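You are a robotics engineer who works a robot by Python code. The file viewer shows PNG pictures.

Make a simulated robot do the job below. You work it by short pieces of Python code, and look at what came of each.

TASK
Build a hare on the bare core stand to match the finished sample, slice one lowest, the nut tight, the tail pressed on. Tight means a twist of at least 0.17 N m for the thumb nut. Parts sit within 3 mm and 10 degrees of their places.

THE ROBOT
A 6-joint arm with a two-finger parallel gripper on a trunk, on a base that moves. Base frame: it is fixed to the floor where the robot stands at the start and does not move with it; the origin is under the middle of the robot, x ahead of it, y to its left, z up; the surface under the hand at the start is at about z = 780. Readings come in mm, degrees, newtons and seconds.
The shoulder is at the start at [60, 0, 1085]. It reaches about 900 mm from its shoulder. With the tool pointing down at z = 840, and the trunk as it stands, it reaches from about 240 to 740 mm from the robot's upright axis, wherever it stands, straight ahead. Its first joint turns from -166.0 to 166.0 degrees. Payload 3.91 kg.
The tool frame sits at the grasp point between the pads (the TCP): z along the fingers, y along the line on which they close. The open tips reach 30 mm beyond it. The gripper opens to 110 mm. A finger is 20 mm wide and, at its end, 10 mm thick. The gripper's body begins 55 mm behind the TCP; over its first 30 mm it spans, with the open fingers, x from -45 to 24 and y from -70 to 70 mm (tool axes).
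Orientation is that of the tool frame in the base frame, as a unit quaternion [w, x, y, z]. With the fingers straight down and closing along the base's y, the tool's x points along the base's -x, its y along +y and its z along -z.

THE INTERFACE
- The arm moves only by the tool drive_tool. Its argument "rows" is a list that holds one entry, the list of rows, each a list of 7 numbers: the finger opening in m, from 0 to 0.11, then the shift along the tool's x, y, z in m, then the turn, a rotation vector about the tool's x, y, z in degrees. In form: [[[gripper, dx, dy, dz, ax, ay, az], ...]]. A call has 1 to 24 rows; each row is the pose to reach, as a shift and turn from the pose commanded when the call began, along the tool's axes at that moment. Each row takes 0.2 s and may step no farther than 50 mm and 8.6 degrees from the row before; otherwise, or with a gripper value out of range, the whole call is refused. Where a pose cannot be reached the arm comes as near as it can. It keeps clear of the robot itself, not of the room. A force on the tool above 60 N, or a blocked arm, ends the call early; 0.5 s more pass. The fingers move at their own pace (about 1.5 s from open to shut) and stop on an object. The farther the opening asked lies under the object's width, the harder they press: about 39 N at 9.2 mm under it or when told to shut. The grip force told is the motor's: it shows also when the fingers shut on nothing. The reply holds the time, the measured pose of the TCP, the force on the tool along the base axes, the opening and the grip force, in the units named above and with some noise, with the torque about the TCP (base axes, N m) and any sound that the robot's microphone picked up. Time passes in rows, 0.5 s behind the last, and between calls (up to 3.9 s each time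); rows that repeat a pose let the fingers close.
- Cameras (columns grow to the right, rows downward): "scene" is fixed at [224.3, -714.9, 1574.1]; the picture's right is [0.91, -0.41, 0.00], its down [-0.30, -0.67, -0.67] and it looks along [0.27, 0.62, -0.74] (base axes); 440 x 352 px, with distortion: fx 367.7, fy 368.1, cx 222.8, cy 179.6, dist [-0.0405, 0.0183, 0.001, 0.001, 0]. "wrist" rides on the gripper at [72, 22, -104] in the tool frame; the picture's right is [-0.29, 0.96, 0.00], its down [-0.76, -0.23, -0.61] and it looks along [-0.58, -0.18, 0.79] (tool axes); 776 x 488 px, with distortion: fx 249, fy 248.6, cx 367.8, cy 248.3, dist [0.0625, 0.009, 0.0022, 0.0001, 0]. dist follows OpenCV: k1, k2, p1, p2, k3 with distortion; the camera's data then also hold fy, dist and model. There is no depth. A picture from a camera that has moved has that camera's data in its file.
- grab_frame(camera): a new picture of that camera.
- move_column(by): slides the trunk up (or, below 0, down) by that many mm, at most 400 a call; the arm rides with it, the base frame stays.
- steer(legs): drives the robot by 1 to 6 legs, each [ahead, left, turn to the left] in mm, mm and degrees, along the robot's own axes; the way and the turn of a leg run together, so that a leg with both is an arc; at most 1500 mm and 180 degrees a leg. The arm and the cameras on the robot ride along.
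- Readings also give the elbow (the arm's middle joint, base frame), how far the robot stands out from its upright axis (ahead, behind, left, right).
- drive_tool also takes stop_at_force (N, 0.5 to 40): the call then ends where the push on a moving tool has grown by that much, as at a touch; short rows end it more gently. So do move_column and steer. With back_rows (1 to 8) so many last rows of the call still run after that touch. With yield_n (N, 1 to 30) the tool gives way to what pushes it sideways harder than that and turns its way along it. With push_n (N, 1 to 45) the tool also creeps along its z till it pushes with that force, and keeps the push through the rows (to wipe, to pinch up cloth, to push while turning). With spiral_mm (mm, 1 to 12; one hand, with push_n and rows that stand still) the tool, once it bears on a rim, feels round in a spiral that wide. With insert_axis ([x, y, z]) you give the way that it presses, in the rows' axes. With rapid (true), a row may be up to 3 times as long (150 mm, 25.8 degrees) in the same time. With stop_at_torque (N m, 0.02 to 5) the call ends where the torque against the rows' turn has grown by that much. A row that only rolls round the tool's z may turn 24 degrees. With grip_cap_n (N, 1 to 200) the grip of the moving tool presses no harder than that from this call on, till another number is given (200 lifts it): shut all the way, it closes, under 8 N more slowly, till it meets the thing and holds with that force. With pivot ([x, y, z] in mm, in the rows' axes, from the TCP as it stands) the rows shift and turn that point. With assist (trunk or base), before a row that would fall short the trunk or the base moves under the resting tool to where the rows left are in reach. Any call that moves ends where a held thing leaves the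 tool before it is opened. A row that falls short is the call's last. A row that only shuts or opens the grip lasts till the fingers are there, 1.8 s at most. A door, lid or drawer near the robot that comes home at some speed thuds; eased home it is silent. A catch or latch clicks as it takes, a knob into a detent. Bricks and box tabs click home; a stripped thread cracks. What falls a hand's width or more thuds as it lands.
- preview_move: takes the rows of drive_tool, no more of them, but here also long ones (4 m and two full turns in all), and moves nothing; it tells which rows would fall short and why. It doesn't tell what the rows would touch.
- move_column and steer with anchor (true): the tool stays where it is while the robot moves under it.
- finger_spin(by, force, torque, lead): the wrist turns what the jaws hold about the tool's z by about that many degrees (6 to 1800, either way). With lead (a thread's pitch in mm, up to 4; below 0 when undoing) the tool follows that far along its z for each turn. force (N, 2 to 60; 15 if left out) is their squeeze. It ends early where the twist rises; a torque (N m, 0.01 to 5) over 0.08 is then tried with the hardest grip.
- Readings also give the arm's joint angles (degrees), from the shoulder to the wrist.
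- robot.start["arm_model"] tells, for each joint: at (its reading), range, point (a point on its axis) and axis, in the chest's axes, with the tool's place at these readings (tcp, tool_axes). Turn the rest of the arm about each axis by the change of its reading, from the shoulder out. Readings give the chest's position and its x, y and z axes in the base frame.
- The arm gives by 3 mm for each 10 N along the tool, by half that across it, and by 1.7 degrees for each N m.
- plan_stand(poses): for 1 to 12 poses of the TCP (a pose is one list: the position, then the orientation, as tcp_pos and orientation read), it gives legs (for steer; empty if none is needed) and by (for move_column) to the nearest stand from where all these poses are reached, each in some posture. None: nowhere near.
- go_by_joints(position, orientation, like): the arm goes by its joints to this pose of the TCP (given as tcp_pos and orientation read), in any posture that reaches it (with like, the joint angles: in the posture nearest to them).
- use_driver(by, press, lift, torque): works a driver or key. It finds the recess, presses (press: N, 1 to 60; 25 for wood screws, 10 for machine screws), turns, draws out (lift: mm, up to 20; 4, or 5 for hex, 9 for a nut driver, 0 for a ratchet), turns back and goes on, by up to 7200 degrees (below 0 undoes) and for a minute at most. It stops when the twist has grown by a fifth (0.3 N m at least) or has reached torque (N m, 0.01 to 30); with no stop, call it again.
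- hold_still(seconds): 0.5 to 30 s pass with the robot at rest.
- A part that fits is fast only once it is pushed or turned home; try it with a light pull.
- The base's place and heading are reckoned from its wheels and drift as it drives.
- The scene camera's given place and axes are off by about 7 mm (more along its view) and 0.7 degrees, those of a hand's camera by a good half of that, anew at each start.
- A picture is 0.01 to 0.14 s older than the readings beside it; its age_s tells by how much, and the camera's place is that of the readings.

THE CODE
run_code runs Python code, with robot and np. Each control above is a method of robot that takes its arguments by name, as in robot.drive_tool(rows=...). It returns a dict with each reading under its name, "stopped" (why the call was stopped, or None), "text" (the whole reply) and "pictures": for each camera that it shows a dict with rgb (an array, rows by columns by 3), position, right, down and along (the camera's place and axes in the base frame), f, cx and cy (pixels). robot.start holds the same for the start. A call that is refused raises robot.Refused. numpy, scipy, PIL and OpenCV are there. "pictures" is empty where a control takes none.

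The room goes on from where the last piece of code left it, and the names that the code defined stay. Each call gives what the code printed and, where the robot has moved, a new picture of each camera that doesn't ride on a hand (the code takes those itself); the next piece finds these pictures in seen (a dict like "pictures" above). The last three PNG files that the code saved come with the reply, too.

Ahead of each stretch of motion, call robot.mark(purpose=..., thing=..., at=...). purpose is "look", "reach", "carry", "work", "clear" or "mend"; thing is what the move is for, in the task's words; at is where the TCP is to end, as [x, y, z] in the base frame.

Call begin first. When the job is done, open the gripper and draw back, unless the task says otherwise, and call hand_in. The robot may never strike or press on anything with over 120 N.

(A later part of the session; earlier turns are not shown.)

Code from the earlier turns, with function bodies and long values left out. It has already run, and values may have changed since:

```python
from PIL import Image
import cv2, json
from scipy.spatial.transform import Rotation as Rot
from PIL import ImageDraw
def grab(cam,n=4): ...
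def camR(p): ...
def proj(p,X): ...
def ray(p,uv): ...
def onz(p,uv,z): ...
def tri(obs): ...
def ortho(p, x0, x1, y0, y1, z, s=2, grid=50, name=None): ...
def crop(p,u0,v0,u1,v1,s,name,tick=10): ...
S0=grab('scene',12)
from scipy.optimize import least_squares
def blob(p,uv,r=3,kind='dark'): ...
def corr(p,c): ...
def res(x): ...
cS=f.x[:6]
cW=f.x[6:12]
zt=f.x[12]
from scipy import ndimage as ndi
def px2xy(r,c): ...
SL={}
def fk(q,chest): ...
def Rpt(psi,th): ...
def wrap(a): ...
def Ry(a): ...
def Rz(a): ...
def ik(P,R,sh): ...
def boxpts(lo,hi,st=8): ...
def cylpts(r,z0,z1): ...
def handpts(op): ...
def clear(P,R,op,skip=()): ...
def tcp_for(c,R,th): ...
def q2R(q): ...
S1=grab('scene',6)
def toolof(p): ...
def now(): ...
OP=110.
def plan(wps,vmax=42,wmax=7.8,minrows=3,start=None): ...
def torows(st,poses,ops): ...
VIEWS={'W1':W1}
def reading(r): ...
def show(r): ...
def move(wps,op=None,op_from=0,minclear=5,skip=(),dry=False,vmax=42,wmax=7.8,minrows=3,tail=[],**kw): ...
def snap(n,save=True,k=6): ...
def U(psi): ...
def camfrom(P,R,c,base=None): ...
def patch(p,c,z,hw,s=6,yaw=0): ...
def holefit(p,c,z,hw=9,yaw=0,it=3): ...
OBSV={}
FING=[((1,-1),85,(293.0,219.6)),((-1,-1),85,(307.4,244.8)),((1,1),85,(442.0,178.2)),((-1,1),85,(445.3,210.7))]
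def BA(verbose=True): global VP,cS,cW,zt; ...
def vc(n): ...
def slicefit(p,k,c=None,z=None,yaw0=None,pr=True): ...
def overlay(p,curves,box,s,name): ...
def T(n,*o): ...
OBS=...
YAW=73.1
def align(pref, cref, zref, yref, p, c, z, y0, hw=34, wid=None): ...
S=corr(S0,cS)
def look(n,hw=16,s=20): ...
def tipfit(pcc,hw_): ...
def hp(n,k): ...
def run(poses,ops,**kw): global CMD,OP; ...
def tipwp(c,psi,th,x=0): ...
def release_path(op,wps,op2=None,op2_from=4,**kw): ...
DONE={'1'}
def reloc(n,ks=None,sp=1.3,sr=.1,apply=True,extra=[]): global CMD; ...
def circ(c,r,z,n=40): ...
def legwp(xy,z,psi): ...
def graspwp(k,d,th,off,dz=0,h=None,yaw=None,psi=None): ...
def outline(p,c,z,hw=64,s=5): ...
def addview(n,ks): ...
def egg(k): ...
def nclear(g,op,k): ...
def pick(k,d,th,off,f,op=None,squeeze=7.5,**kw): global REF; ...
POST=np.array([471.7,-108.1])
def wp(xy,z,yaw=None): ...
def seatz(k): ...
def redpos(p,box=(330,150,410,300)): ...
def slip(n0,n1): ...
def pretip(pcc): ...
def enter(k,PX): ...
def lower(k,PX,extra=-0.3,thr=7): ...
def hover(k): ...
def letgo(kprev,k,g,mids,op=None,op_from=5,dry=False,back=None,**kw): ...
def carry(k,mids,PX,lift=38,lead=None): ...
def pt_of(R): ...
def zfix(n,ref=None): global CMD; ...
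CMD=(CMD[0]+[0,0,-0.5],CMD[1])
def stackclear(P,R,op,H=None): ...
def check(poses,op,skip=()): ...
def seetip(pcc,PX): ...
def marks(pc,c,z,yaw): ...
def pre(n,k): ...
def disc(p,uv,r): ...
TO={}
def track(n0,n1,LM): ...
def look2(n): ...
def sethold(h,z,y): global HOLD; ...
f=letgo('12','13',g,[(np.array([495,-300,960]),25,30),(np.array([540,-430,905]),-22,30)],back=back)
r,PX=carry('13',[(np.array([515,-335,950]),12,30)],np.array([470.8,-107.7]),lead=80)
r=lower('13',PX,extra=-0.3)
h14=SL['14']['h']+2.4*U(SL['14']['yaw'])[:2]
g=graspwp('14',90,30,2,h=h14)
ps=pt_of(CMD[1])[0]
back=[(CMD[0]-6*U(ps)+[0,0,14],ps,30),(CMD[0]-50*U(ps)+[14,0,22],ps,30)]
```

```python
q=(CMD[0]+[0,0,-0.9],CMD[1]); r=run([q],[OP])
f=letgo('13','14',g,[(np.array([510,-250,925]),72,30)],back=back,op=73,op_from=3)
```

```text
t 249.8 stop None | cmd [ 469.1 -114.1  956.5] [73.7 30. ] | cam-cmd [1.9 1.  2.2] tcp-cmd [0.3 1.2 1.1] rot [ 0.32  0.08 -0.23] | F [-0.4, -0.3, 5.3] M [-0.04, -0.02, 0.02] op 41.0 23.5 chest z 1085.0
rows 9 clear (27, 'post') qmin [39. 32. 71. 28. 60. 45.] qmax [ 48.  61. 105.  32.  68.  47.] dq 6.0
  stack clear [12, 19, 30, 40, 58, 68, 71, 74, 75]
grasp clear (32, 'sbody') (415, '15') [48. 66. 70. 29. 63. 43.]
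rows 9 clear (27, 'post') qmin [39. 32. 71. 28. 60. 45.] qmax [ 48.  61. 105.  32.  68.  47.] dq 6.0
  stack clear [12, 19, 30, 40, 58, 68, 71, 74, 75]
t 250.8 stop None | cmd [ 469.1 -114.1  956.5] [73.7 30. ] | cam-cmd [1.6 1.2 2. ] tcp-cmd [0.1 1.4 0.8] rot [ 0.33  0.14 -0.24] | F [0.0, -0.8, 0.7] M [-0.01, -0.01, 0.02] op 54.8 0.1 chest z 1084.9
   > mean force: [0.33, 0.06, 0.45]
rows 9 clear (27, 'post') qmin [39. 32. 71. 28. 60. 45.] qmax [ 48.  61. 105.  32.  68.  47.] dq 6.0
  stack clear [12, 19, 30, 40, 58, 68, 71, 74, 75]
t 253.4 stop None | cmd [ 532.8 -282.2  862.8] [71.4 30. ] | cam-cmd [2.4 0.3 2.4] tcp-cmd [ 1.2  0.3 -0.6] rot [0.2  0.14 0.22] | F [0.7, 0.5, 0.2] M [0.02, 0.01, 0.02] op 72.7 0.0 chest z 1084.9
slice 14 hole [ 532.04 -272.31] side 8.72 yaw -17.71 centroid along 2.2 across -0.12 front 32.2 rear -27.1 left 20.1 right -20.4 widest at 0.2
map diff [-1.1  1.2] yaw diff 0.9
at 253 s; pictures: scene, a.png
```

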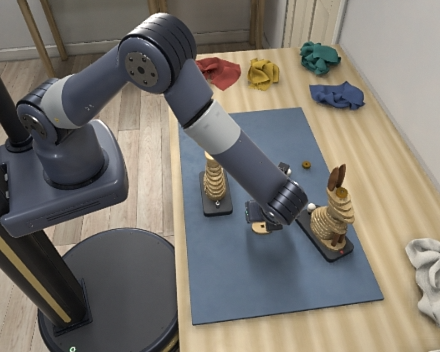

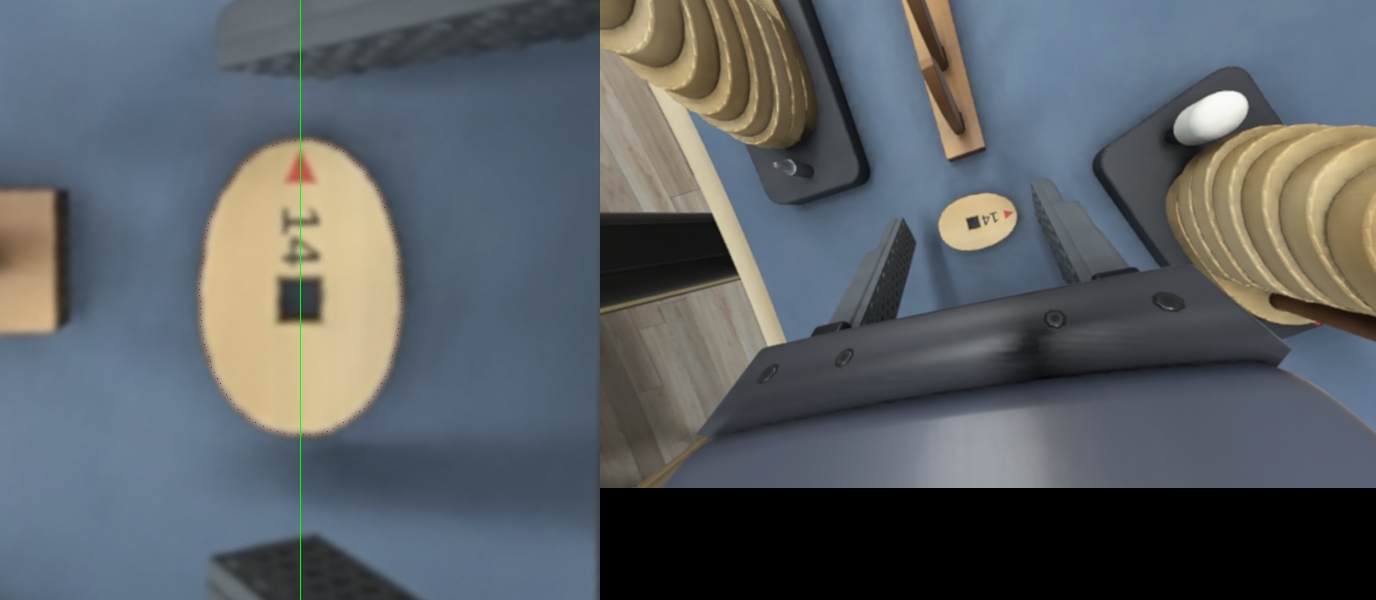

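```python
k='14';REF=(camfrom(*CMD,cW,VIEWS['G14a']),f['h'],zt,f['yaw'])
g=graspwp(k,90,30,2,h=f['h']+2.55*U(f['yaw'])[:2],yaw=f['yaw'])
r=move([g],vmax=22,tail=[52.5])
p=snap('G14b',False); pcc=camfrom(*CMD,cW,p)
hc=holefit(pcc,f['h'],zt)[0]; h,y,e=align(*REF,pcc,hc,zt,f['yaw']); print(hc,h,y-f['yaw'],e)
sethold(hc,zt,y); DONE.add(k); assert 56<r['opening']<61 and abs(y-f['yaw'])<4
r,PX=carry('14',[(np.array([520,-255,945]),95,30)],np.array([470.7,-107.8]),lift=45,lead=70)
```

```text
rows 5 clear (32, 'sbody') qmin [48. 62. 70. 28. 64. 42.] qmax [48. 66. 71. 29. 66. 44.] dq 2.0
  stack clear [75, 75, 74, 75, 75]
t 255.5 stop None | cmd [ 531.9 -281.   820.8] [72.3 30. ] | cam-cmd [0.8 1.2 1.2] tcp-cmd [-0.   0.7 -0.7] rot [ 0.13 -0.25 -0.08] | F [0.0, -1.3, 2.1] M [0.01, -0.01, -0.01] op 57.8 22.9 chest z 1085.0
[ 531.69798959 -272.51228266] [ 531.65289362 -272.50446169] 0.323140196598942 0.044867642
{'hT': array([-5.27038556, -2.81571144, 25.21076893]), 'dpsi': np.float64(89.67685980340104), 'th': np.float64(29.999999999999996)}
held clearance (np.float64(6.0), 'post')
rows 17 clear (21, 'post') qmin [20. 37. 69. -2. 65. -4.] qmax [48. 65. 86. 28. 94. 44.] dq 5.0
  stack clear [78, 79, 84, 87, 90, 86, 83, 80, 75, 73, 70, 68, 62, 56, 52, 48, 43]
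t 259.8 stop None | cmd [ 479.2 -107.5 1007. ] [162.8  30. ] | cam-cmd [2.1 1.4 1.6] tcp-cmd [ 0.3  0.2 -0.3] rot [ 0.06  0.11 -0.3 ] | F [-0.1, -0.7, -0.9] M [-0.03, -0.04, 0.03] op 57.8 23.3 chest z 1084.8
arrow [25.56 -0.16] slip [ 0.06 -0.02]
tip through hole [ 470.79 -108.51] dia 4.1
rows 5 clear (22, 'post') qmin [20. 37. 86. -1. 85. -2.] qmax [20. 38. 87. -1. 86. -2.] dq 1.0
  stack clear [41, 37, 33, 30, 29]
t 261.2 stop None | cmd [ 479.3 -107.9  993.3] [162.8  30. ] | cam-cmd [0.6 0.7 0.7] tcp-cmd [-0.1 -0.1 -2.7] rot [ 0.    0.08 -0.26] | F [-0.9, 0.8, -0.8] M [-0.04, 0.02, 0.01] op 57.8 22.5 chest z 1084.8
tip dia 4.4 tip-hole front,left [ 0.16 -0.09] hole shift [-0.   -0.19] tip at [ 471.06 -108.16]
correction front,left [ 0.09 -0.25] -> [ 471.02 -108.21]
at 261 s; pictures: scene, a.png
```

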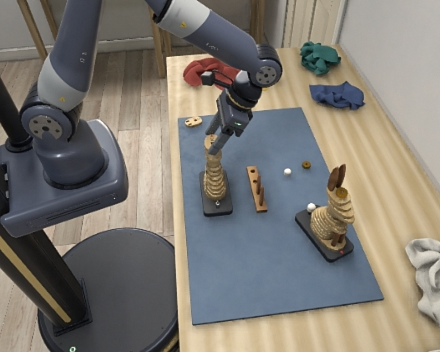

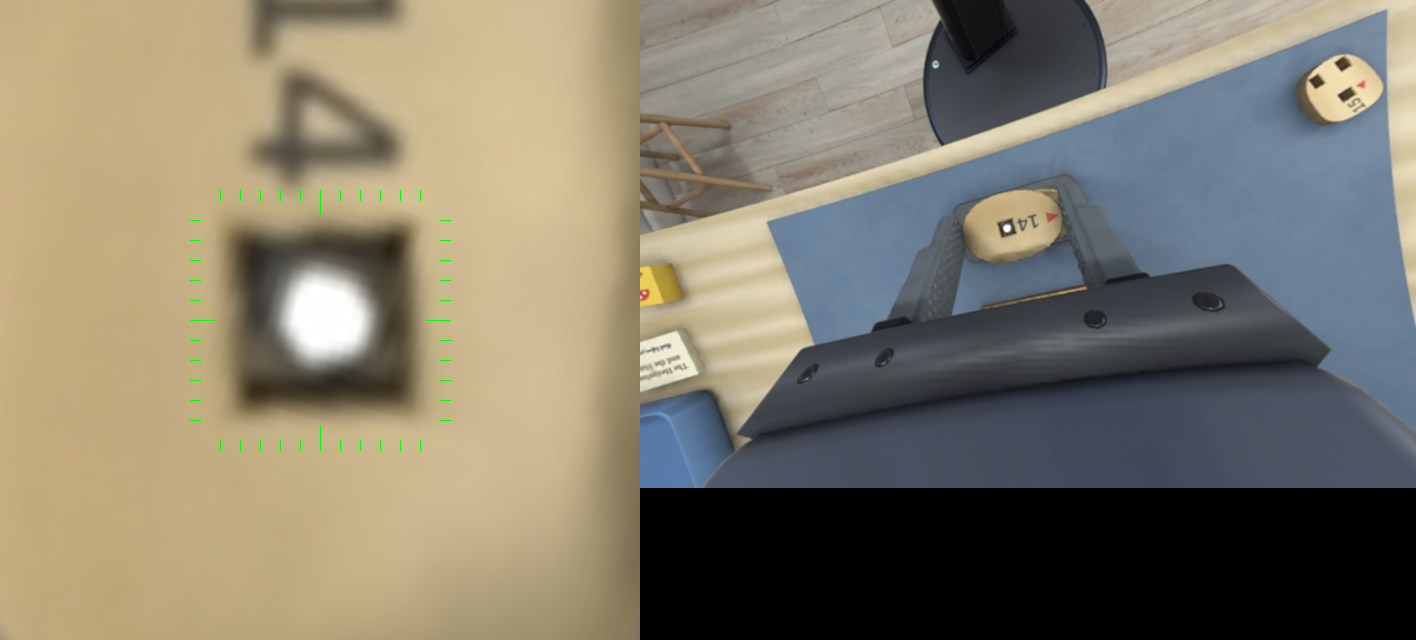

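```python
r=lower('14',PX,extra=-0.3)
assert r['stopped'] is None and r['ft_force'][2]<7
STACK=14
print(onz(S,np.array([[215,91.],[197,86],[236,84]]),782).round())
g=graspwp('15',180,30,0)
ps=pt_of(CMD[1])[0]
robot.mark(purpose='clear',thing='slice fourteen',at=(CMD[0]+[15,10,45]).round().tolist())
run([CMD],[72])
robot.mark(purpose='reach',thing='slice fifteen',at=g[0].round().tolist())
r=move([(CMD[0]-6*U(ps)+[0,0,22],ps,30),(CMD[0]+[20,12,48],ps+1,30),(np.array([525,100,960]),177,30),(g[0]+[0,0,42],g[1],g[2])],op=54,op_from=5)
f=hover('15')
```

```text
rows 6 clear (22, 'post') qmin [20. 39. 87. -1. 81. -2.] qmax [20. 41. 88. -1. 84. -2.] dq 1.0
  stack clear [27, 22, 14, 8, 4, 3]
t 262.8 stop None | cmd [ 479.5 -107.9  967.3] [162.8  30. ] | cam-cmd [0.6 0.2 1.1] tcp-cmd [ 0.4 -0.2  0.5] rot [ 0.15  0.17 -0.26] | F [0.1, 2.1, 1.4] M [0.06, 0.01, 0.0] op 57.8 22.6 chest z 1084.9
slice top [ 471.02 -108.21  942.81] expected 943.11
[[664. 331. 782.]
 [616. 389. 782.]
 [753. 338. 782.]]
t 263.3 stop None | cmd [ 479.5 -107.9  967.3] [162.8  30. ] | cam-cmd [1.4 1.4 1.7] tcp-cmd [-0.7 -0.5 -0.5] rot [ 0.13  0.19 -0.26] | F [-1.2, 0.1, 0.0] M [0.02, -0.01, -0.01] op 71.6 0.0 chest z 1084.8
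   > mean force: [-0.35, 0.45, 0.18]
rows 13 clear (19, 'post') qmin [-20.  38.  73.  -2.  76.  -2.] qmax [20. 60. 87.  8. 89. 12.] dq 5.0
  stack clear [6, 28, 40, 33, 35, 50, 70, 96, 121, 140, 150, 158, 161]
t 266.4 stop None | cmd [537.4 191.5 862.8] [183.3  30. ] | cam-cmd [3.3 2.9 0.7] tcp-cmd [1.4 0.8 0.2] rot [ 0.23  0.05 -0.26] | F [0.3, 0.1, 0.5] M [-0.04, 0.0, 0.0] op 53.9 0.0 chest z 1083.9
slice 15 hole [528.7  191.36] side 8.40 yaw 7.65 centroid along -7.4 across 0.20 front 20.0 rear -36.1 left 20.2 right -19.9 widest at -4.0
map diff [-2.3  0.2] yaw diff 4.3
at 266 s; pictures: scene, w.png, a.png
```

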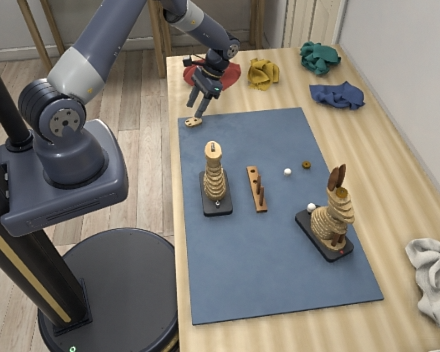

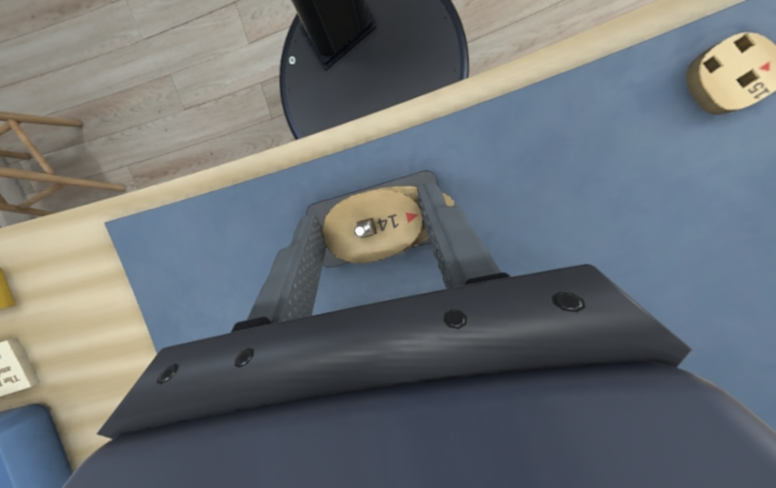

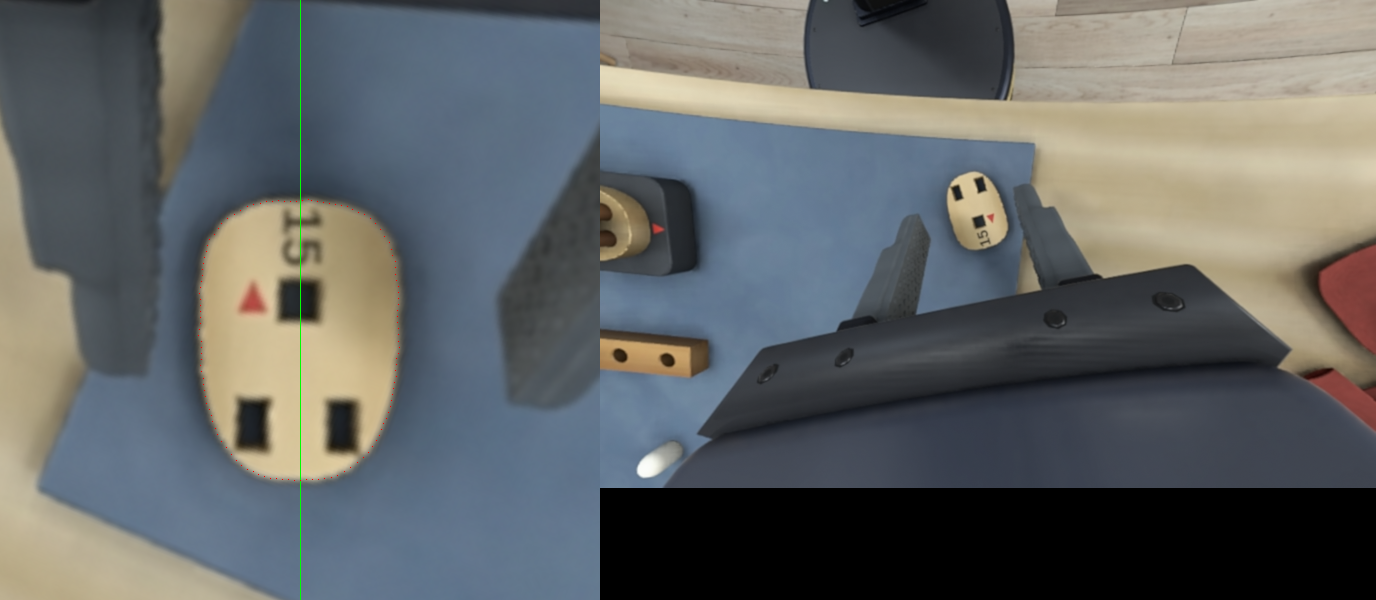

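```python
pcc=camfrom(*CMD,cW,VIEWS['G15a'])
sl=[holefit(pcc,f['h']-25*U(f['yaw'])[:2]+s*9*U(f['yaw']+90)[:2],zt,hw=7.5) for s in (1,-1)]
m_=(sl[0][0]+sl[1][0])/2; y1=np.degrees(np.arctan2(*(f['h']-m_)[::-1])); y2=np.degrees(np.arctan2(*(sl[0][0]-sl[1][0])[::-1]))-90
print(y1,y2,np.linalg.norm(f['h']-m_),np.linalg.norm(sl[0][0]-sl[1][0]),sl[0][1],sl[1][1])
f['yaw']=y1
r=pick('15',180,30,0,f)
r,PX=carry('15',[(np.array([515,90,965]),210,30)],np.array([470.9,-108.1]),lead=75)
```

```text
6.487117230214699 6.538954601230458 25.146387972774296 18.007333786574012 63.083333333333336 62.333333333333336
Traceback (most recent call last):
  File "code86", line 7, in <module>
    r=pick('15',180,30,0,f)
  File "code40", line 14, in pick
    op=op or SL[k]['w']+15; print('neighbour',nclear(g,op,k)); assert nclear(g,op,k)[0]>=3
                                              ~~~~~~^^^^^^^^
  File "code40", line 9, in nclear
    return min((round(np.linalg.norm(H[:,None,:2]-egg(j)[None],axis=-1).min()),j) for j in SL if j not in DONE and j!=k)
ValueError: min() iterable argument is empty
at 266 s; pictures: none, as the robot has not moved
```

```python
def nclear(g,op,k): return (999,'')
r=pick('15',180,30,0,f)
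r,PX=carry('15',[(np.array([515,90,965]),210,30)],np.array([470.9,-108.1]),lead=75)
```

```text
neighbour (999, '')
rows 5 clear (204, 'legF') qmin [-21.  61.  72.   7.  72.  10.] qmax [-20.  65.  73.   8.  75.  12.] dq 2.0
  stack clear [161, 162, 164, 165, 166]
t 268.1 stop None | cmd [535.  192.1 820.8] [186.5  30. ] | cam-cmd [1.4 2.5 0.3] tcp-cmd [ 2.4  1.3 -0.6] rot [ 0.23 -0.01 -0.09] | F [-0.2, 0.7, 0.6] M [0.01, -0.03, -0.03] op 39.2 24.6 chest z 1083.9
held: hole [529.   191.25] [529.17 191.22] moved [ 0.3  -0.11] yaw 6.31 (-0.18) e 0.075
{'hT': array([-6.98779489, -0.14771181, 24.21922219]), 'dpsi': np.float64(180.18095620136478), 'th': np.float64(29.999999999999996)}
held clearance (np.float64(5.9), 'post')
rows 14 clear (16, 'post') qmin [-21.  24.  72. -34.  61. -57.] qmax [  4.  64. 107.   7.  82.  10.] dq 8.0
  stack clear [164, 162, 154, 143, 114, 91, 80, 75, 71, 65, 50, 42, 38, 33]
t 271.3 stop None | cmd [ 472.5 -102.3 1007. ] [253.3  30. ] | cam-cmd [1.  1.9 1.6] tcp-cmd [0.5 0.7 1.1] rot [-0.1   0.16 -0.31] | F [-0.4, -0.4, 0.0] M [0.01, 0.01, 0.02] op 38.9 24.0 chest z 1085.8
arrow [-0.49  9.35] slip [ 0.1  -0.02]
tip through hole [ 471.4  -108.24] dia 4.2
rows 5 clear (14, 'post') qmin [  4.  25. 107. -35.  59. -57.] qmax [  4.  26. 107. -34.  61. -56.] dq 1.0
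  stack clear [31, 28, 23, 20, 19]
t 272.5 stop None | cmd [ 472.8 -102.3  993.3] [253.3  30. ] | cam-cmd [1.6 0.4 1.3] tcp-cmd [1.  0.2 0.1] rot [-0.03  0.11 -0.27] | F [0.1, -0.2, -0.2] M [0.02, -0.01, 0.03] op 38.9 23.7 chest z 1085.8
tip dia 4.3 tip-hole front,left [0.42 0.24] hole shift [ 0.23 -0.15] tip at [ 471.3  -107.54]
correction front,left [0.55 0.11] -> [ 471.25 -107.63]
at 273 s; pictures: scene, a.png
```

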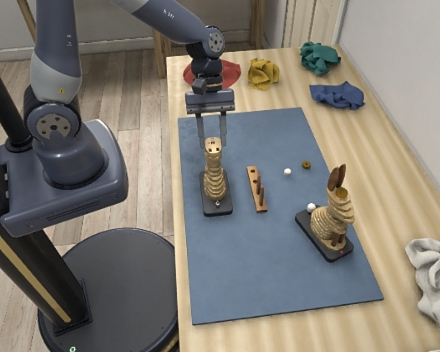

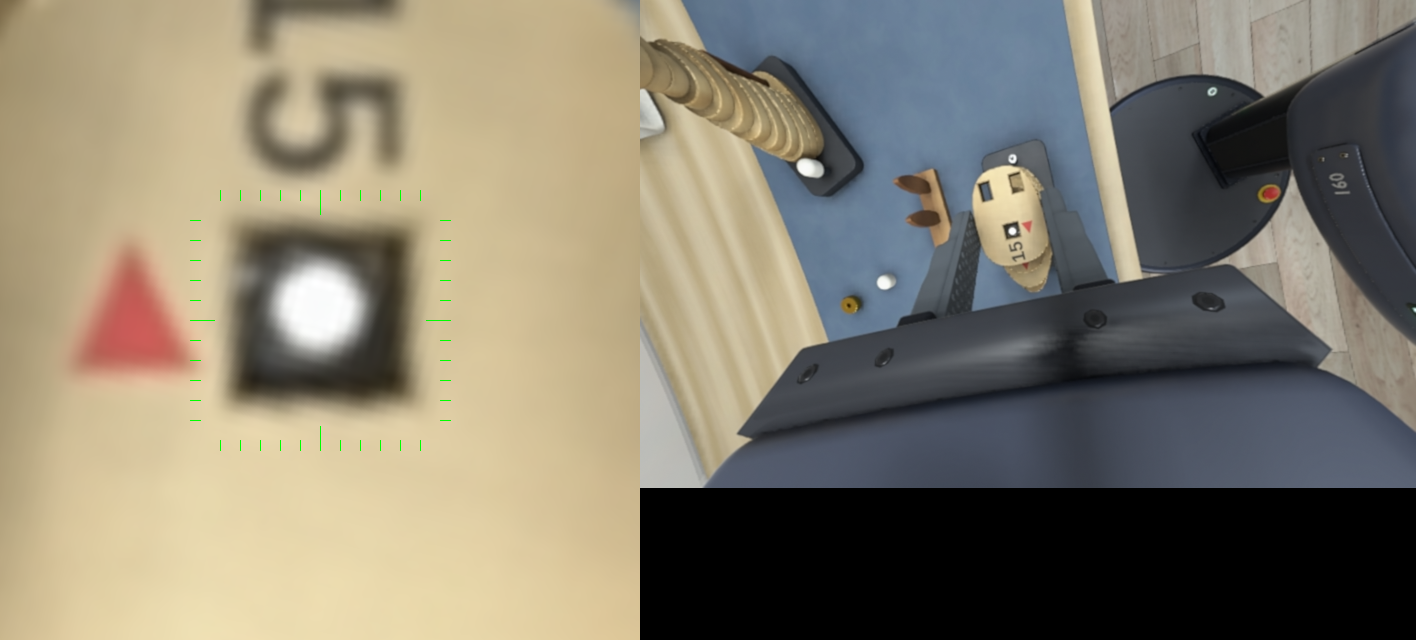

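```python
r=lower('15',PX,extra=-0.6)
STACK=15
J=Image.new('RGB',(1500,1000))
J.paste(crop(VIEWS['G7a'],80,50,150,115,7,None),(0,0));J.paste(crop(VIEWS['G6a'],255,100,325,165,7,None),(500,0));J.paste(crop(VIEWS['P13c'],680,30,750,95,7,None),(1000,0))
J.paste(crop(VIEWS['G7a'],125,0,195,65,7,None),(0,480));J.paste(crop(VIEWS['G6a'],340,90,410,155,7,None),(500,480));J.paste(crop(VIEWS['P1e'],0,355,70,420,7,None),(1000,480));J.save('a.png')
```

```text
rows 5 clear (14, 'post') qmin [  4.  27. 107. -36.  57. -55.] qmax [  4.  29. 108. -35.  59. -53.] dq 1.0
  stack clear [17, 13, 7, 4, 3]
t 273.8 stop None | cmd [ 472.9 -101.8  976.9] [253.3  30. ] | cam-cmd [1.2 1.6 2.5] tcp-cmd [0.4 0.9 0.2] rot [-0.08  0.11 -0.31] | F [0.1, -2.0, 3.4] M [-0.1, 0.04, 0.02] op 38.9 24.5 chest z 1085.9
slice top [ 471.25 -107.63  952.41] expected 953.01
at 274 s; pictures: scene, w.png, a.png
```

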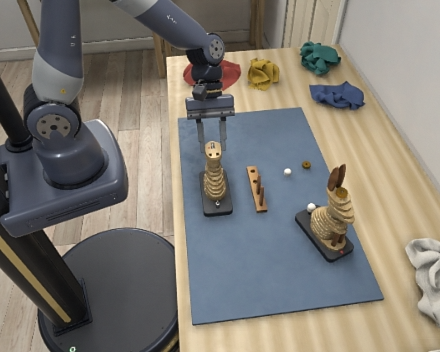

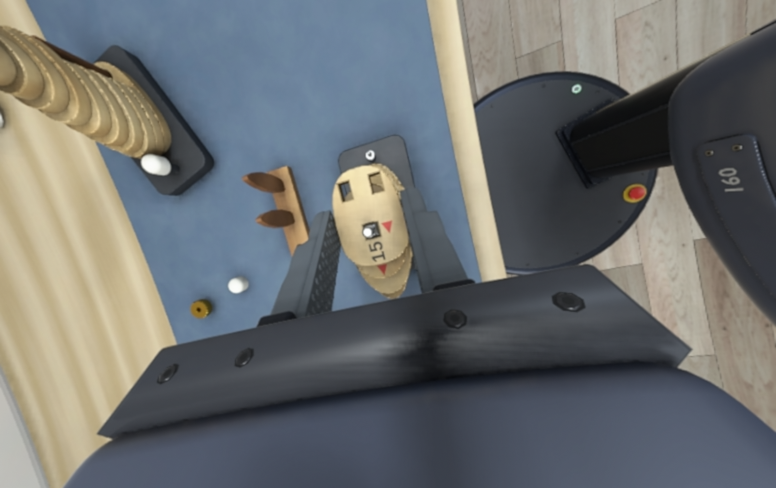

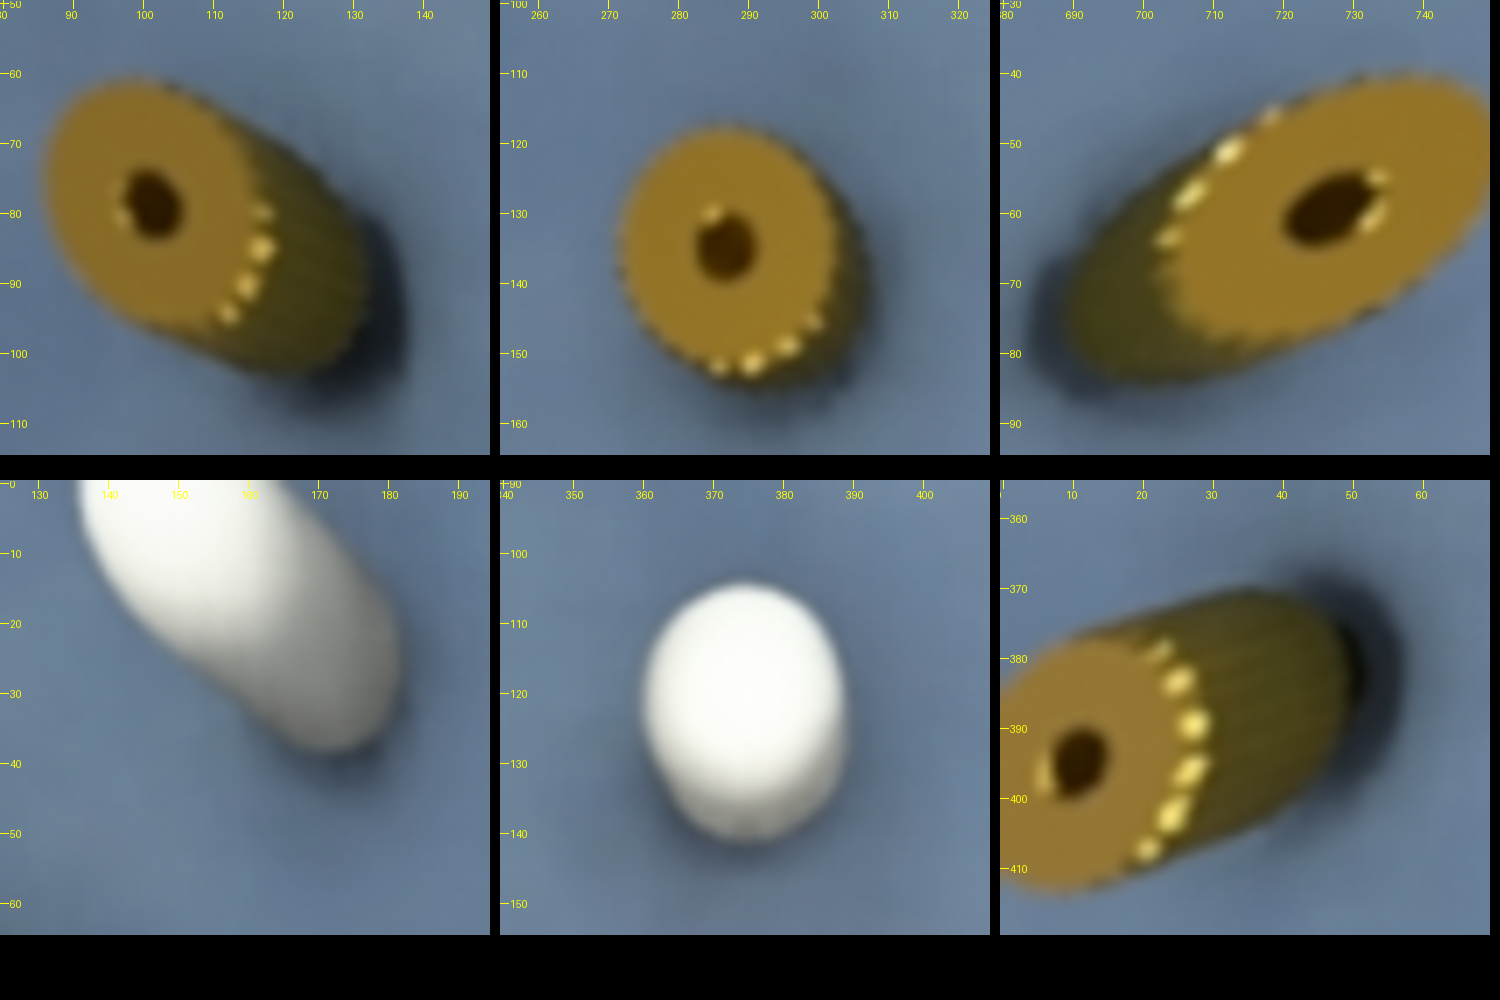

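```python
for n,ks in [('G6a',['6','11']),('G7a',['7','11','15']),('P1e',['3','10'])]: reloc(n,ks=ks,sp=.8,apply=False)
S=corr(S0,cS)
NUT=T('nut',(vc('G7a'),(101.2,79)),(vc('G6a'),(286.7,134.6)),(vc('P1e'),(11,395)),(vc('W2'),(246.3,234.3)))
J=Image.new('RGB',(1500,1000))
cs=[(circ(NUT,11,NUT[2]),'lime'),(circ(NUT,11,NUT[2]-10),'cyan'),(circ(NUT,3,NUT[2],12),'red')]
J.paste(overlay(vc('G7a'),cs,(80,50,150,115),7,None),(0,0));J.paste(overlay(vc('G6a'),cs,(255,100,325,165),7,None),(500,0));J.paste(overlay(vc('P1e'),cs,(0,355,70,420),7,None),(1000,0))
TL=np.array([687.3,-138.2])
cs=[(circ(TL,9,787),'red'),(circ(TL,9,797),'lime'),(circ(TL,6.4,803.4),'cyan'),([[*TL,806]],'blue')]
J.paste(overlay(vc('G7a'),cs,(125,0,195,65),7,None),(0,480));J.paste(overlay(vc('G6a'),cs,(340,90,410,155),7,None),(500,480));J.paste(overlay(vc('P1e'),cs,(65,312,135,377),7,None),(1000,480));J.save('a.png')
crop(VIEWS['P1e'],20,80,240,250,6,'b.png');
crop(VIEWS['P1e'],315,75,375,135,14,'c.png');
```

```text
reloc ['6', '11'] [ 0.87 -1.03 -1.14 -0.02  0.02 -0.07] res 0.8
reloc ['7', '11', '15'] [ 0.59 -0.75 -0.17  0.08  0.12 -0.01] res 1.4
reloc ['3', '10'] [ 0.42 -0.1   0.33 -0.01  0.02  0.06] res 0.2
nut [ 751.8 -137.   800.6] [[0.7, -0.0], [0.0, -0.2], [-0.2, 0.0], [-0.1, 0.3]]
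at 274 s; pictures: a.png, b.png, c.png
```

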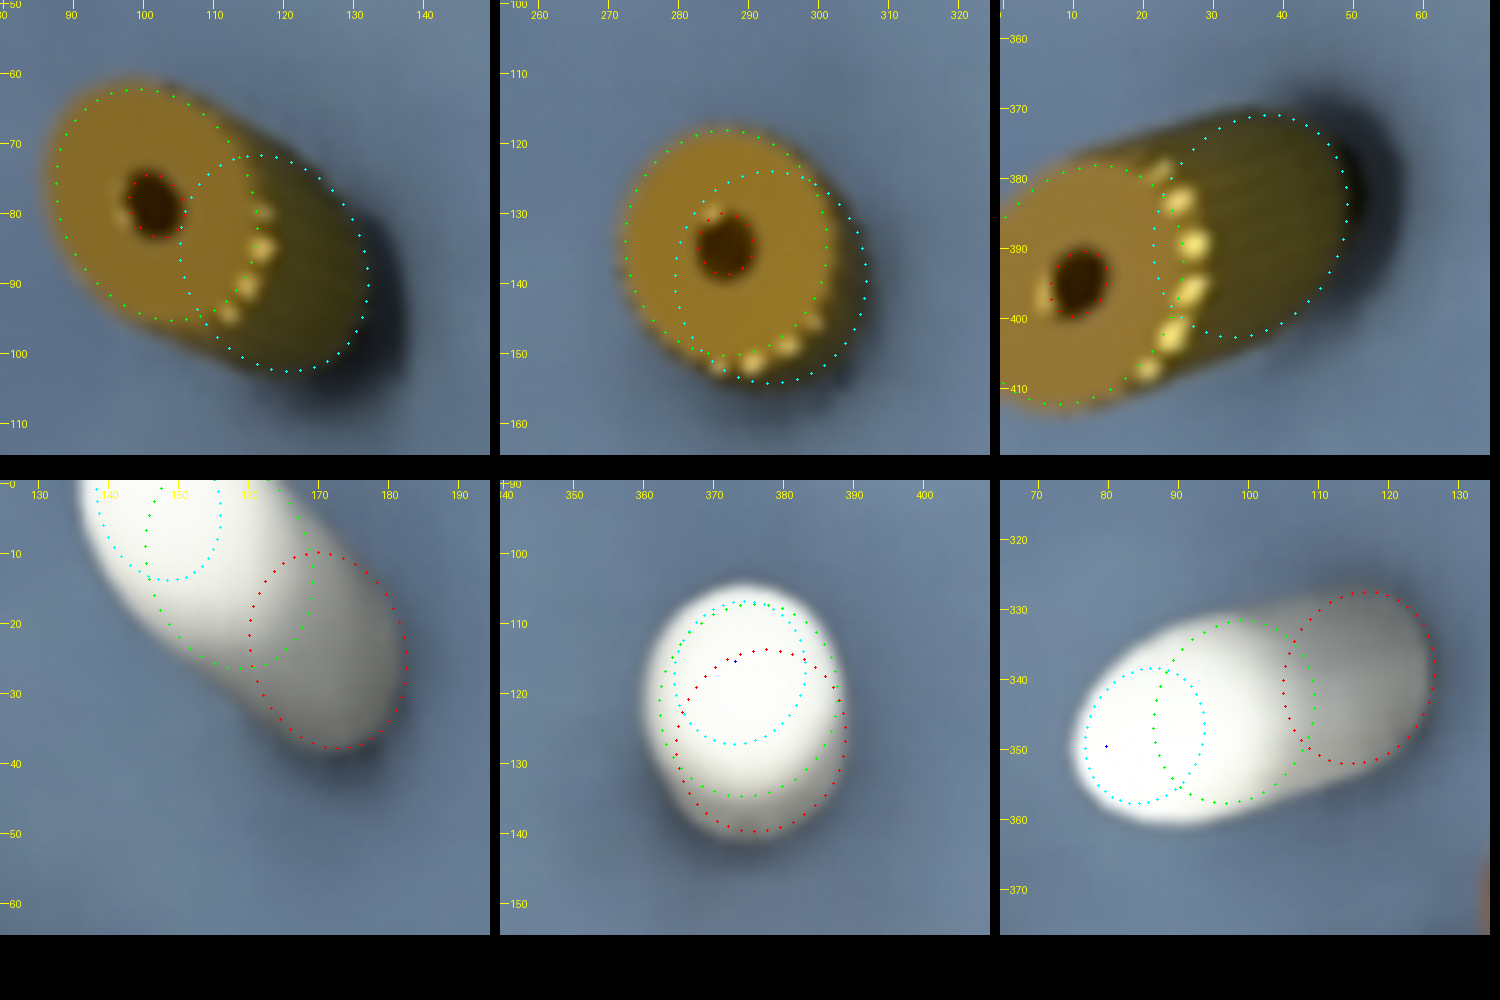

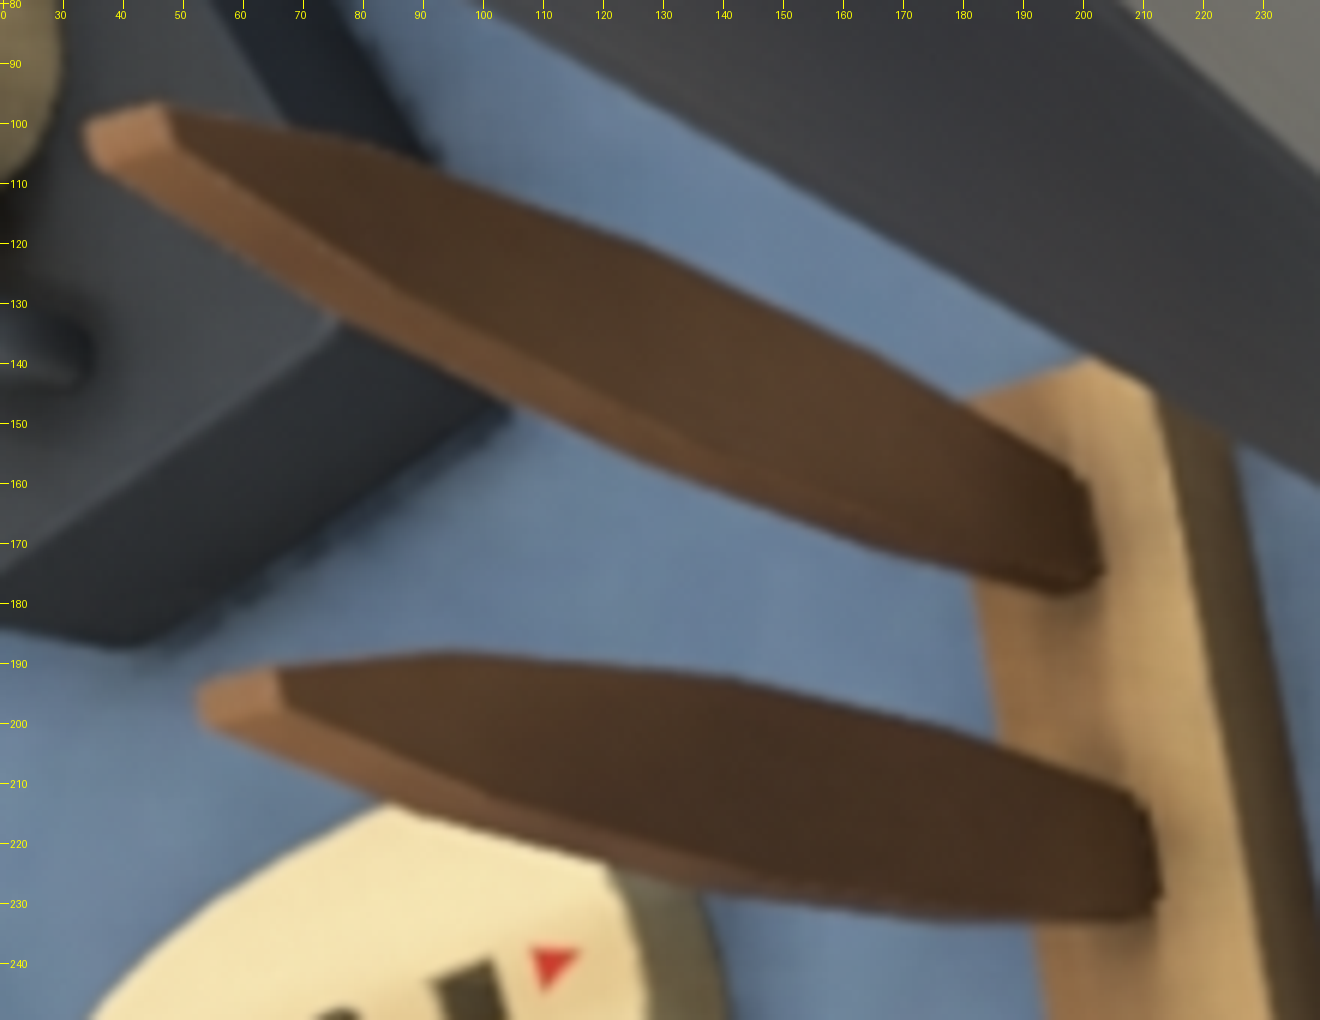

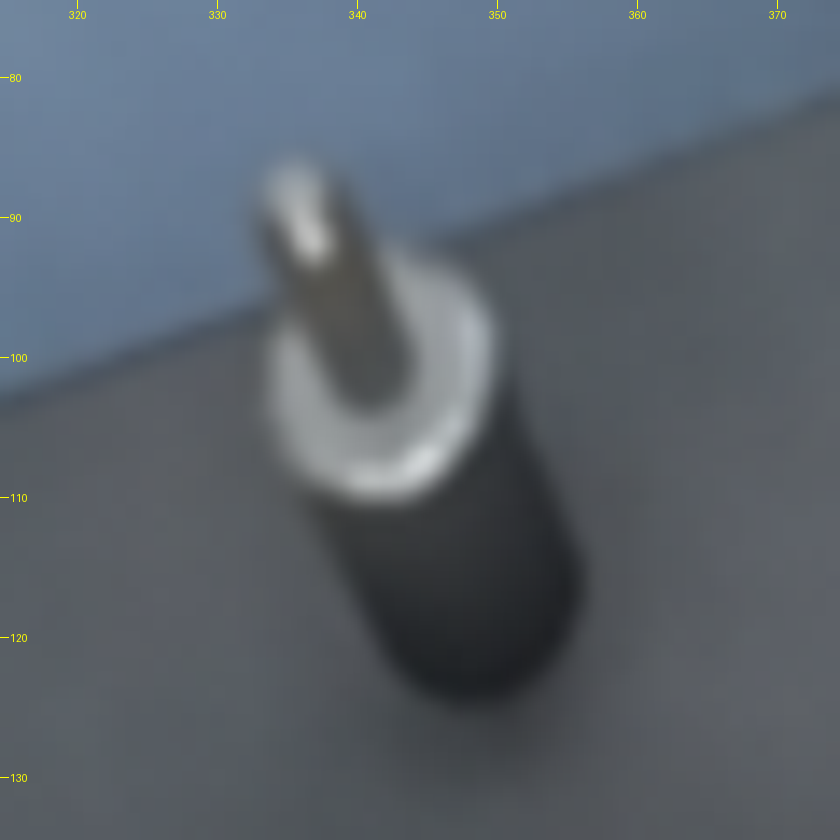

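```python
from scipy.sparse import lil_matrix
OB2=dict(OBSV)
for k in range(2,16):
    for n,lo in [('G%da'%k,k),('P%db'%k,k+1),('P%dc'%k,k+1)]:
        if n not in VIEWS: continue
        p=VIEWS[n];pc=camfrom(*p['cmd'],cW,p)
        for j in range(lo,16):
            X=np.array([*SL[str(j)]['h'],zt]);uv=proj(pc,X[None])[0]
            if not(16<uv[0]<760 and 16<uv[1]<380) or np.linalg.norm(X-pc['position'])>430: continue
            h=holefit(pc,X,zt)
            if h is not None and np.linalg.norm(h[0]-X[:2])<3.8 and 7.9<np.sqrt(h[1])<9.05: OB2[n,str(j)]=h[2]
for n in ['P1a','P2a','P11p','P7c','P8c','P9c']: OB2[n,'tip']=TO[n]
import io,contextlib
for n in ['P%db'%k for k in (1,2,3,4,5,6,7,8,9,12,13,14,15)]:
    p=VIEWS[n];pc=camfrom(*p['cmd'],cW,p)
    im,X=patch(pc,POST,968.3,4.5,12,YAW);B=im[...,2]-0.6*np.clip(im[...,0]-im[...,2],0,None);m=B>0.5*(B.max()+90);lab,_=ndi.label(m);mm=lab==lab[np.unravel_index(ndi.gaussian_filter(B,10).argmax(),B.shape)]
    OB2[n,'tip']=proj(pc,X[mm].mean(0)[None])[0]
for n,xy,fl in [('P10b',(471.3,-108.0),(1.7,-.35)),('P11b',None,(0.05,.33))]:
    p=VIEWS[n];pc=camfrom(*p['cmd'],cW,p);c=np.array([471.3,-108.0,968.3]) if xy else np.array([470.335,-109.324,968.8])
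    OB2[n,'tip']=proj(pc,(c+fl[0]*U(YAW)+fl[1]*U(YAW+90))[None])[0]
vs=sorted({n for n,_ in OB2 if n!='S'});ks=sorted({k for _,k in OB2})
def prior(n):
    p=VIEWS[n];P,R=p['cmd']
    return (P+0.4*(p['tcp']-P) if 'tcp' in p else P),R
def BA2(wf):
    nk=len(ks)
    def unpack(x): return x[:6],x[6:12],x[12],x[13:16],dict(zip(ks,x[16:16+3*nk].reshape(-1,3))),dict(zip(vs,x[16+3*nk:].reshape(-1,6)))
    byv={n:[k for (m,k) in OB2 if m==n] for n in vs+['S']}
    def res(x):
        cs,cw,z,fg,L,D=unpack(x)
        r=[cs[:3]/[4,4,7],cs[3:]/.5,cw[:3]/3,cw[3:]/.3,(fg-[10,30,0])/wf]
        r.append([(L[k][2]-z)/.2 for k in ks if k!='tip'])
        ct=camfrom(np.zeros(3),np.eye(3),cw)
        for (a,b),o,uv in FING: r.append((proj(ct,np.array([[a*fg[0],b*(o/2+fg[2]),fg[1]]]))[0]-uv)/.4)
        r.append(((proj(corr(S1,cs),np.array([L[k] for k in byv['S']]))-[OB2['S',k] for k in byv['S']])/.15).ravel())
        for n in vs:
            P,R=prior(n);d=D[n];c=camfrom(P+d[:3],Rot.from_rotvec(np.radians(d[3:])).as_matrix()@R,cw)
            r.append(d/([3,3,.7,.15,.15,.3] if n=='W0' else [.7,.7,.7,.16,.16,.16]))
            r.append(((proj(c,np.array([L[k] for k in byv[n]]))-[OB2[n,k] for k in byv[n]])/.25).ravel())
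        return np.concatenate(r)
    x0=np.r_[cS,cW,zt,10,30,0,np.ravel([[*POST,968.3] if k=='tip' else [*SL[k]['h'],zt] for k in ks]),np.zeros(6*len(vs))]
    m=len(res(x0));Sp=lil_matrix((m,len(x0)),dtype=int);Sp[:,:16+3*nk]=1;i=m
    for j in range(len(vs)-1,-1,-1):
        l=6+2*len(byv[vs[j]]);Sp[i-l:i,16+3*nk+6*j:16+3*nk+6*j+6]=1;i-=l
    from scipy.optimize._numdiff import approx_derivative,group_columns
    gr=group_columns(Sp)
    f=least_squares(res,x0,jac=lambda x:approx_derivative(res,x,method='2-point',abs_step=1e-4,sparsity=(Sp,gr)).toarray(),loss='soft_l1',f_scale=1.5,max_nfev=15)
    cs,cw,z,fg,L,D=unpack(f.x);sd=np.sqrt(np.diag(np.linalg.inv(f.jac.T@f.jac)))
    print('cost %.1f'%f.cost,m,'cW',cw.round(2),sd[6:12].round(2),'z %.2f'%z,'fing',fg.round(2),'tip',L['tip'].round(1));return cs,cw,z,fg,L,D
print(len(OB2),len(vs))
A_=BA2([3,5,3]);B_=BA2([.3,.4,.3])
```

```text
168 50
cost 163.9 674 cW [-1.11 -2.97  8.17  0.33 -0.35  0.15] [0.17 0.23 0.7  0.05 0.05 0.05] z 796.32 fing [ 9.85 29.73  0.17] tip [ 471.3 -108.   968.9]
cost 69.2 674 cW [-1.3  -2.91  8.03  0.32 -0.4   0.16] [0.16 0.21 0.6  0.05 0.05 0.05] z 796.41 fing [ 9.82 29.51  0.17] tip [ 471.4 -107.9  969.7]
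at 274 s; pictures: none, as the robot has not moved
```

```python
import inspect
from scipy.optimize._numdiff import approx_derivative,group_columns
class GN: pass
def gn(res,x0,jac,**kw):
    x=x0.copy()
    for it in range(7):
        r=res(x);J=jac(x);w=1/np.sqrt(1+(r/2)**2)**.5 if it>1 else np.ones(len(r))
        x=x-np.linalg.lstsq(J*w[:,None],r*w,rcond=None)[0]
    o=GN();o.x=x;o.jac=J;o.cost=.5*((res(x)*w)**2).sum();return o
_ls=least_squares;least_squares=gn
A_=BA2([3,5,3]);B_=BA2([.3,.4,.3])
least_squares=_ls
for n in ['P10b','P11b','P11p','G10a','G11a','P12b','P13b','P14b','P15b','P9b']: print(n,A_[5][n].round(2),(prior(n)[0]-VIEWS[n]['cmd'][0]).round(2))
```

```text
cost 42.6 674 cW [-1.32 -2.45  5.18  0.34 -0.4   0.16] [0.15 0.2  0.59 0.05 0.04 0.05] z 799.31 fing [ 9.96 28.97  0.92] tip [ 471.4 -107.7  971.2]
cost 46.5 674 cW [-1.32 -2.62  5.79  0.34 -0.41  0.17] [0.15 0.19 0.52 0.05 0.04 0.05] z 798.73 fing [ 9.94 29.3   0.74] tip [ 471.4 -107.8  970.8]
P10b [-0.43 -0.04 -0.16 -0.    0.01 -0.  ] [0.45 0.14 0.12]
P11b [-0.16  0.34 -0.12  0.01  0.   -0.  ] [ 0.72 -0.24 -0.36]
P11p [ 0.71 -0.23 -0.34 -0.01 -0.04  0.  ] [ 0.49  0.05 -0.44]
G10a [ 0.2  -0.61 -0.27  0.04 -0.02 -0.02] [-0.4  -0.05 -0.24]
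G11a [ 0.05  0.2   0.07  0.01 -0.   -0.  ] [ 0.73 -0.38 -0.52]
P12b [ 0.25  0.07 -0.04  0.   -0.   -0.  ] [ 0.36  0.14 -0.55]
P13b [ 0.49  0.82 -0.08  0.01 -0.01 -0.  ] [ 0.27 -0.27 -0.35]
P14b [ 0.07  0.08 -0.08 -0.04 -0.09 -0.19] [-0.03 -0.03 -1.07]
P15b [-0.18 -0.51 -0.03 -0.01  0.   -0.  ] [0.4  0.1  0.05]
P9b [ 0.5  -0.49 -0.1   0.03  0.07 -0.04] [-0.08  0.13 -0.05]
at 274 s; pictures: none, as the robot has not moved
```

```python
cS,cW,zt,fg,L_,D_=A_
VP={n:(prior(n)[0]+D_[n][:3],Rot.from_rotvec(np.radians(D_[n][3:])).as_matrix()@prior(n)[1]) for n in D_}
for k in SL: SL[k]['h']=L_[k][:2].copy()
POST=L_['tip'][:2].copy();ZTOP=L_['tip'][2];S=corr(S0,cS)
OBS={n:(x,y,r_,z+3) for n,(x,y,r_,z) in OBS.items()}
for n,ks_ in [('P1e',['3','10']),('L1d',['3','14']),('L1b',['3','5'])]: reloc(n,ks=ks_,sp=.8,apply=False)
NUT=T('nut',(vc('G7a'),(101.2,79)),(vc('G6a'),(286.7,134.6)),(vc('P1e'),(11,395)),(vc('W2'),(246.3,234.3)))
print('top of stack',seatz(15))
ims=[]
for n in ['L1d','L2c','P4c']:
    pc=vc(n);v=pc['position'][:2]-POST;v/=np.linalg.norm(v);l=np.array([-v[1],v[0]])
    zz=np.arange(975,943,-1/30);ll=np.arange(-7,7,1/30);Lg,Zg=np.meshgrid(ll,zz)
    X=np.concatenate([POST+2.8*v+Lg[...,None]*l,Zg[...,None]],-1);uv=proj(pc,X).astype(np.float32)
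    ims.append(cv2.remap(pc['rgb'],uv[...,0],uv[...,1],cv2.INTER_CUBIC))
I=Image.fromarray(np.hstack(ims));d=ImageDraw.Draw(I)
for z in range(944,976): d.line([(0,(975-z)*30),(10,(975-z)*30)],fill='yellow');d.text((12,(975-z)*30-5),str(z),fill='yellow')
I.save('a.png')
```

```text
reloc ['3', '10'] [ 0.03 -0.23  0.52 -0.02  0.03  0.04] res 0.2
reloc ['3', '14'] [ 0.12  0.85 -0.   -0.01  0.05  0.1 ] res 0.7
reloc ['3', '5'] [-0.93 -0.04  0.29 -0.01  0.01  0.09] res 0.3
nut [ 751.2 -136.3  803.2] [[0.7, -0.2], [0.0, -0.0], [0.1, -0.0], [-0.2, 0.3]]
top of stack 956.0110786177627
at 274 s; pictures: a.png
```

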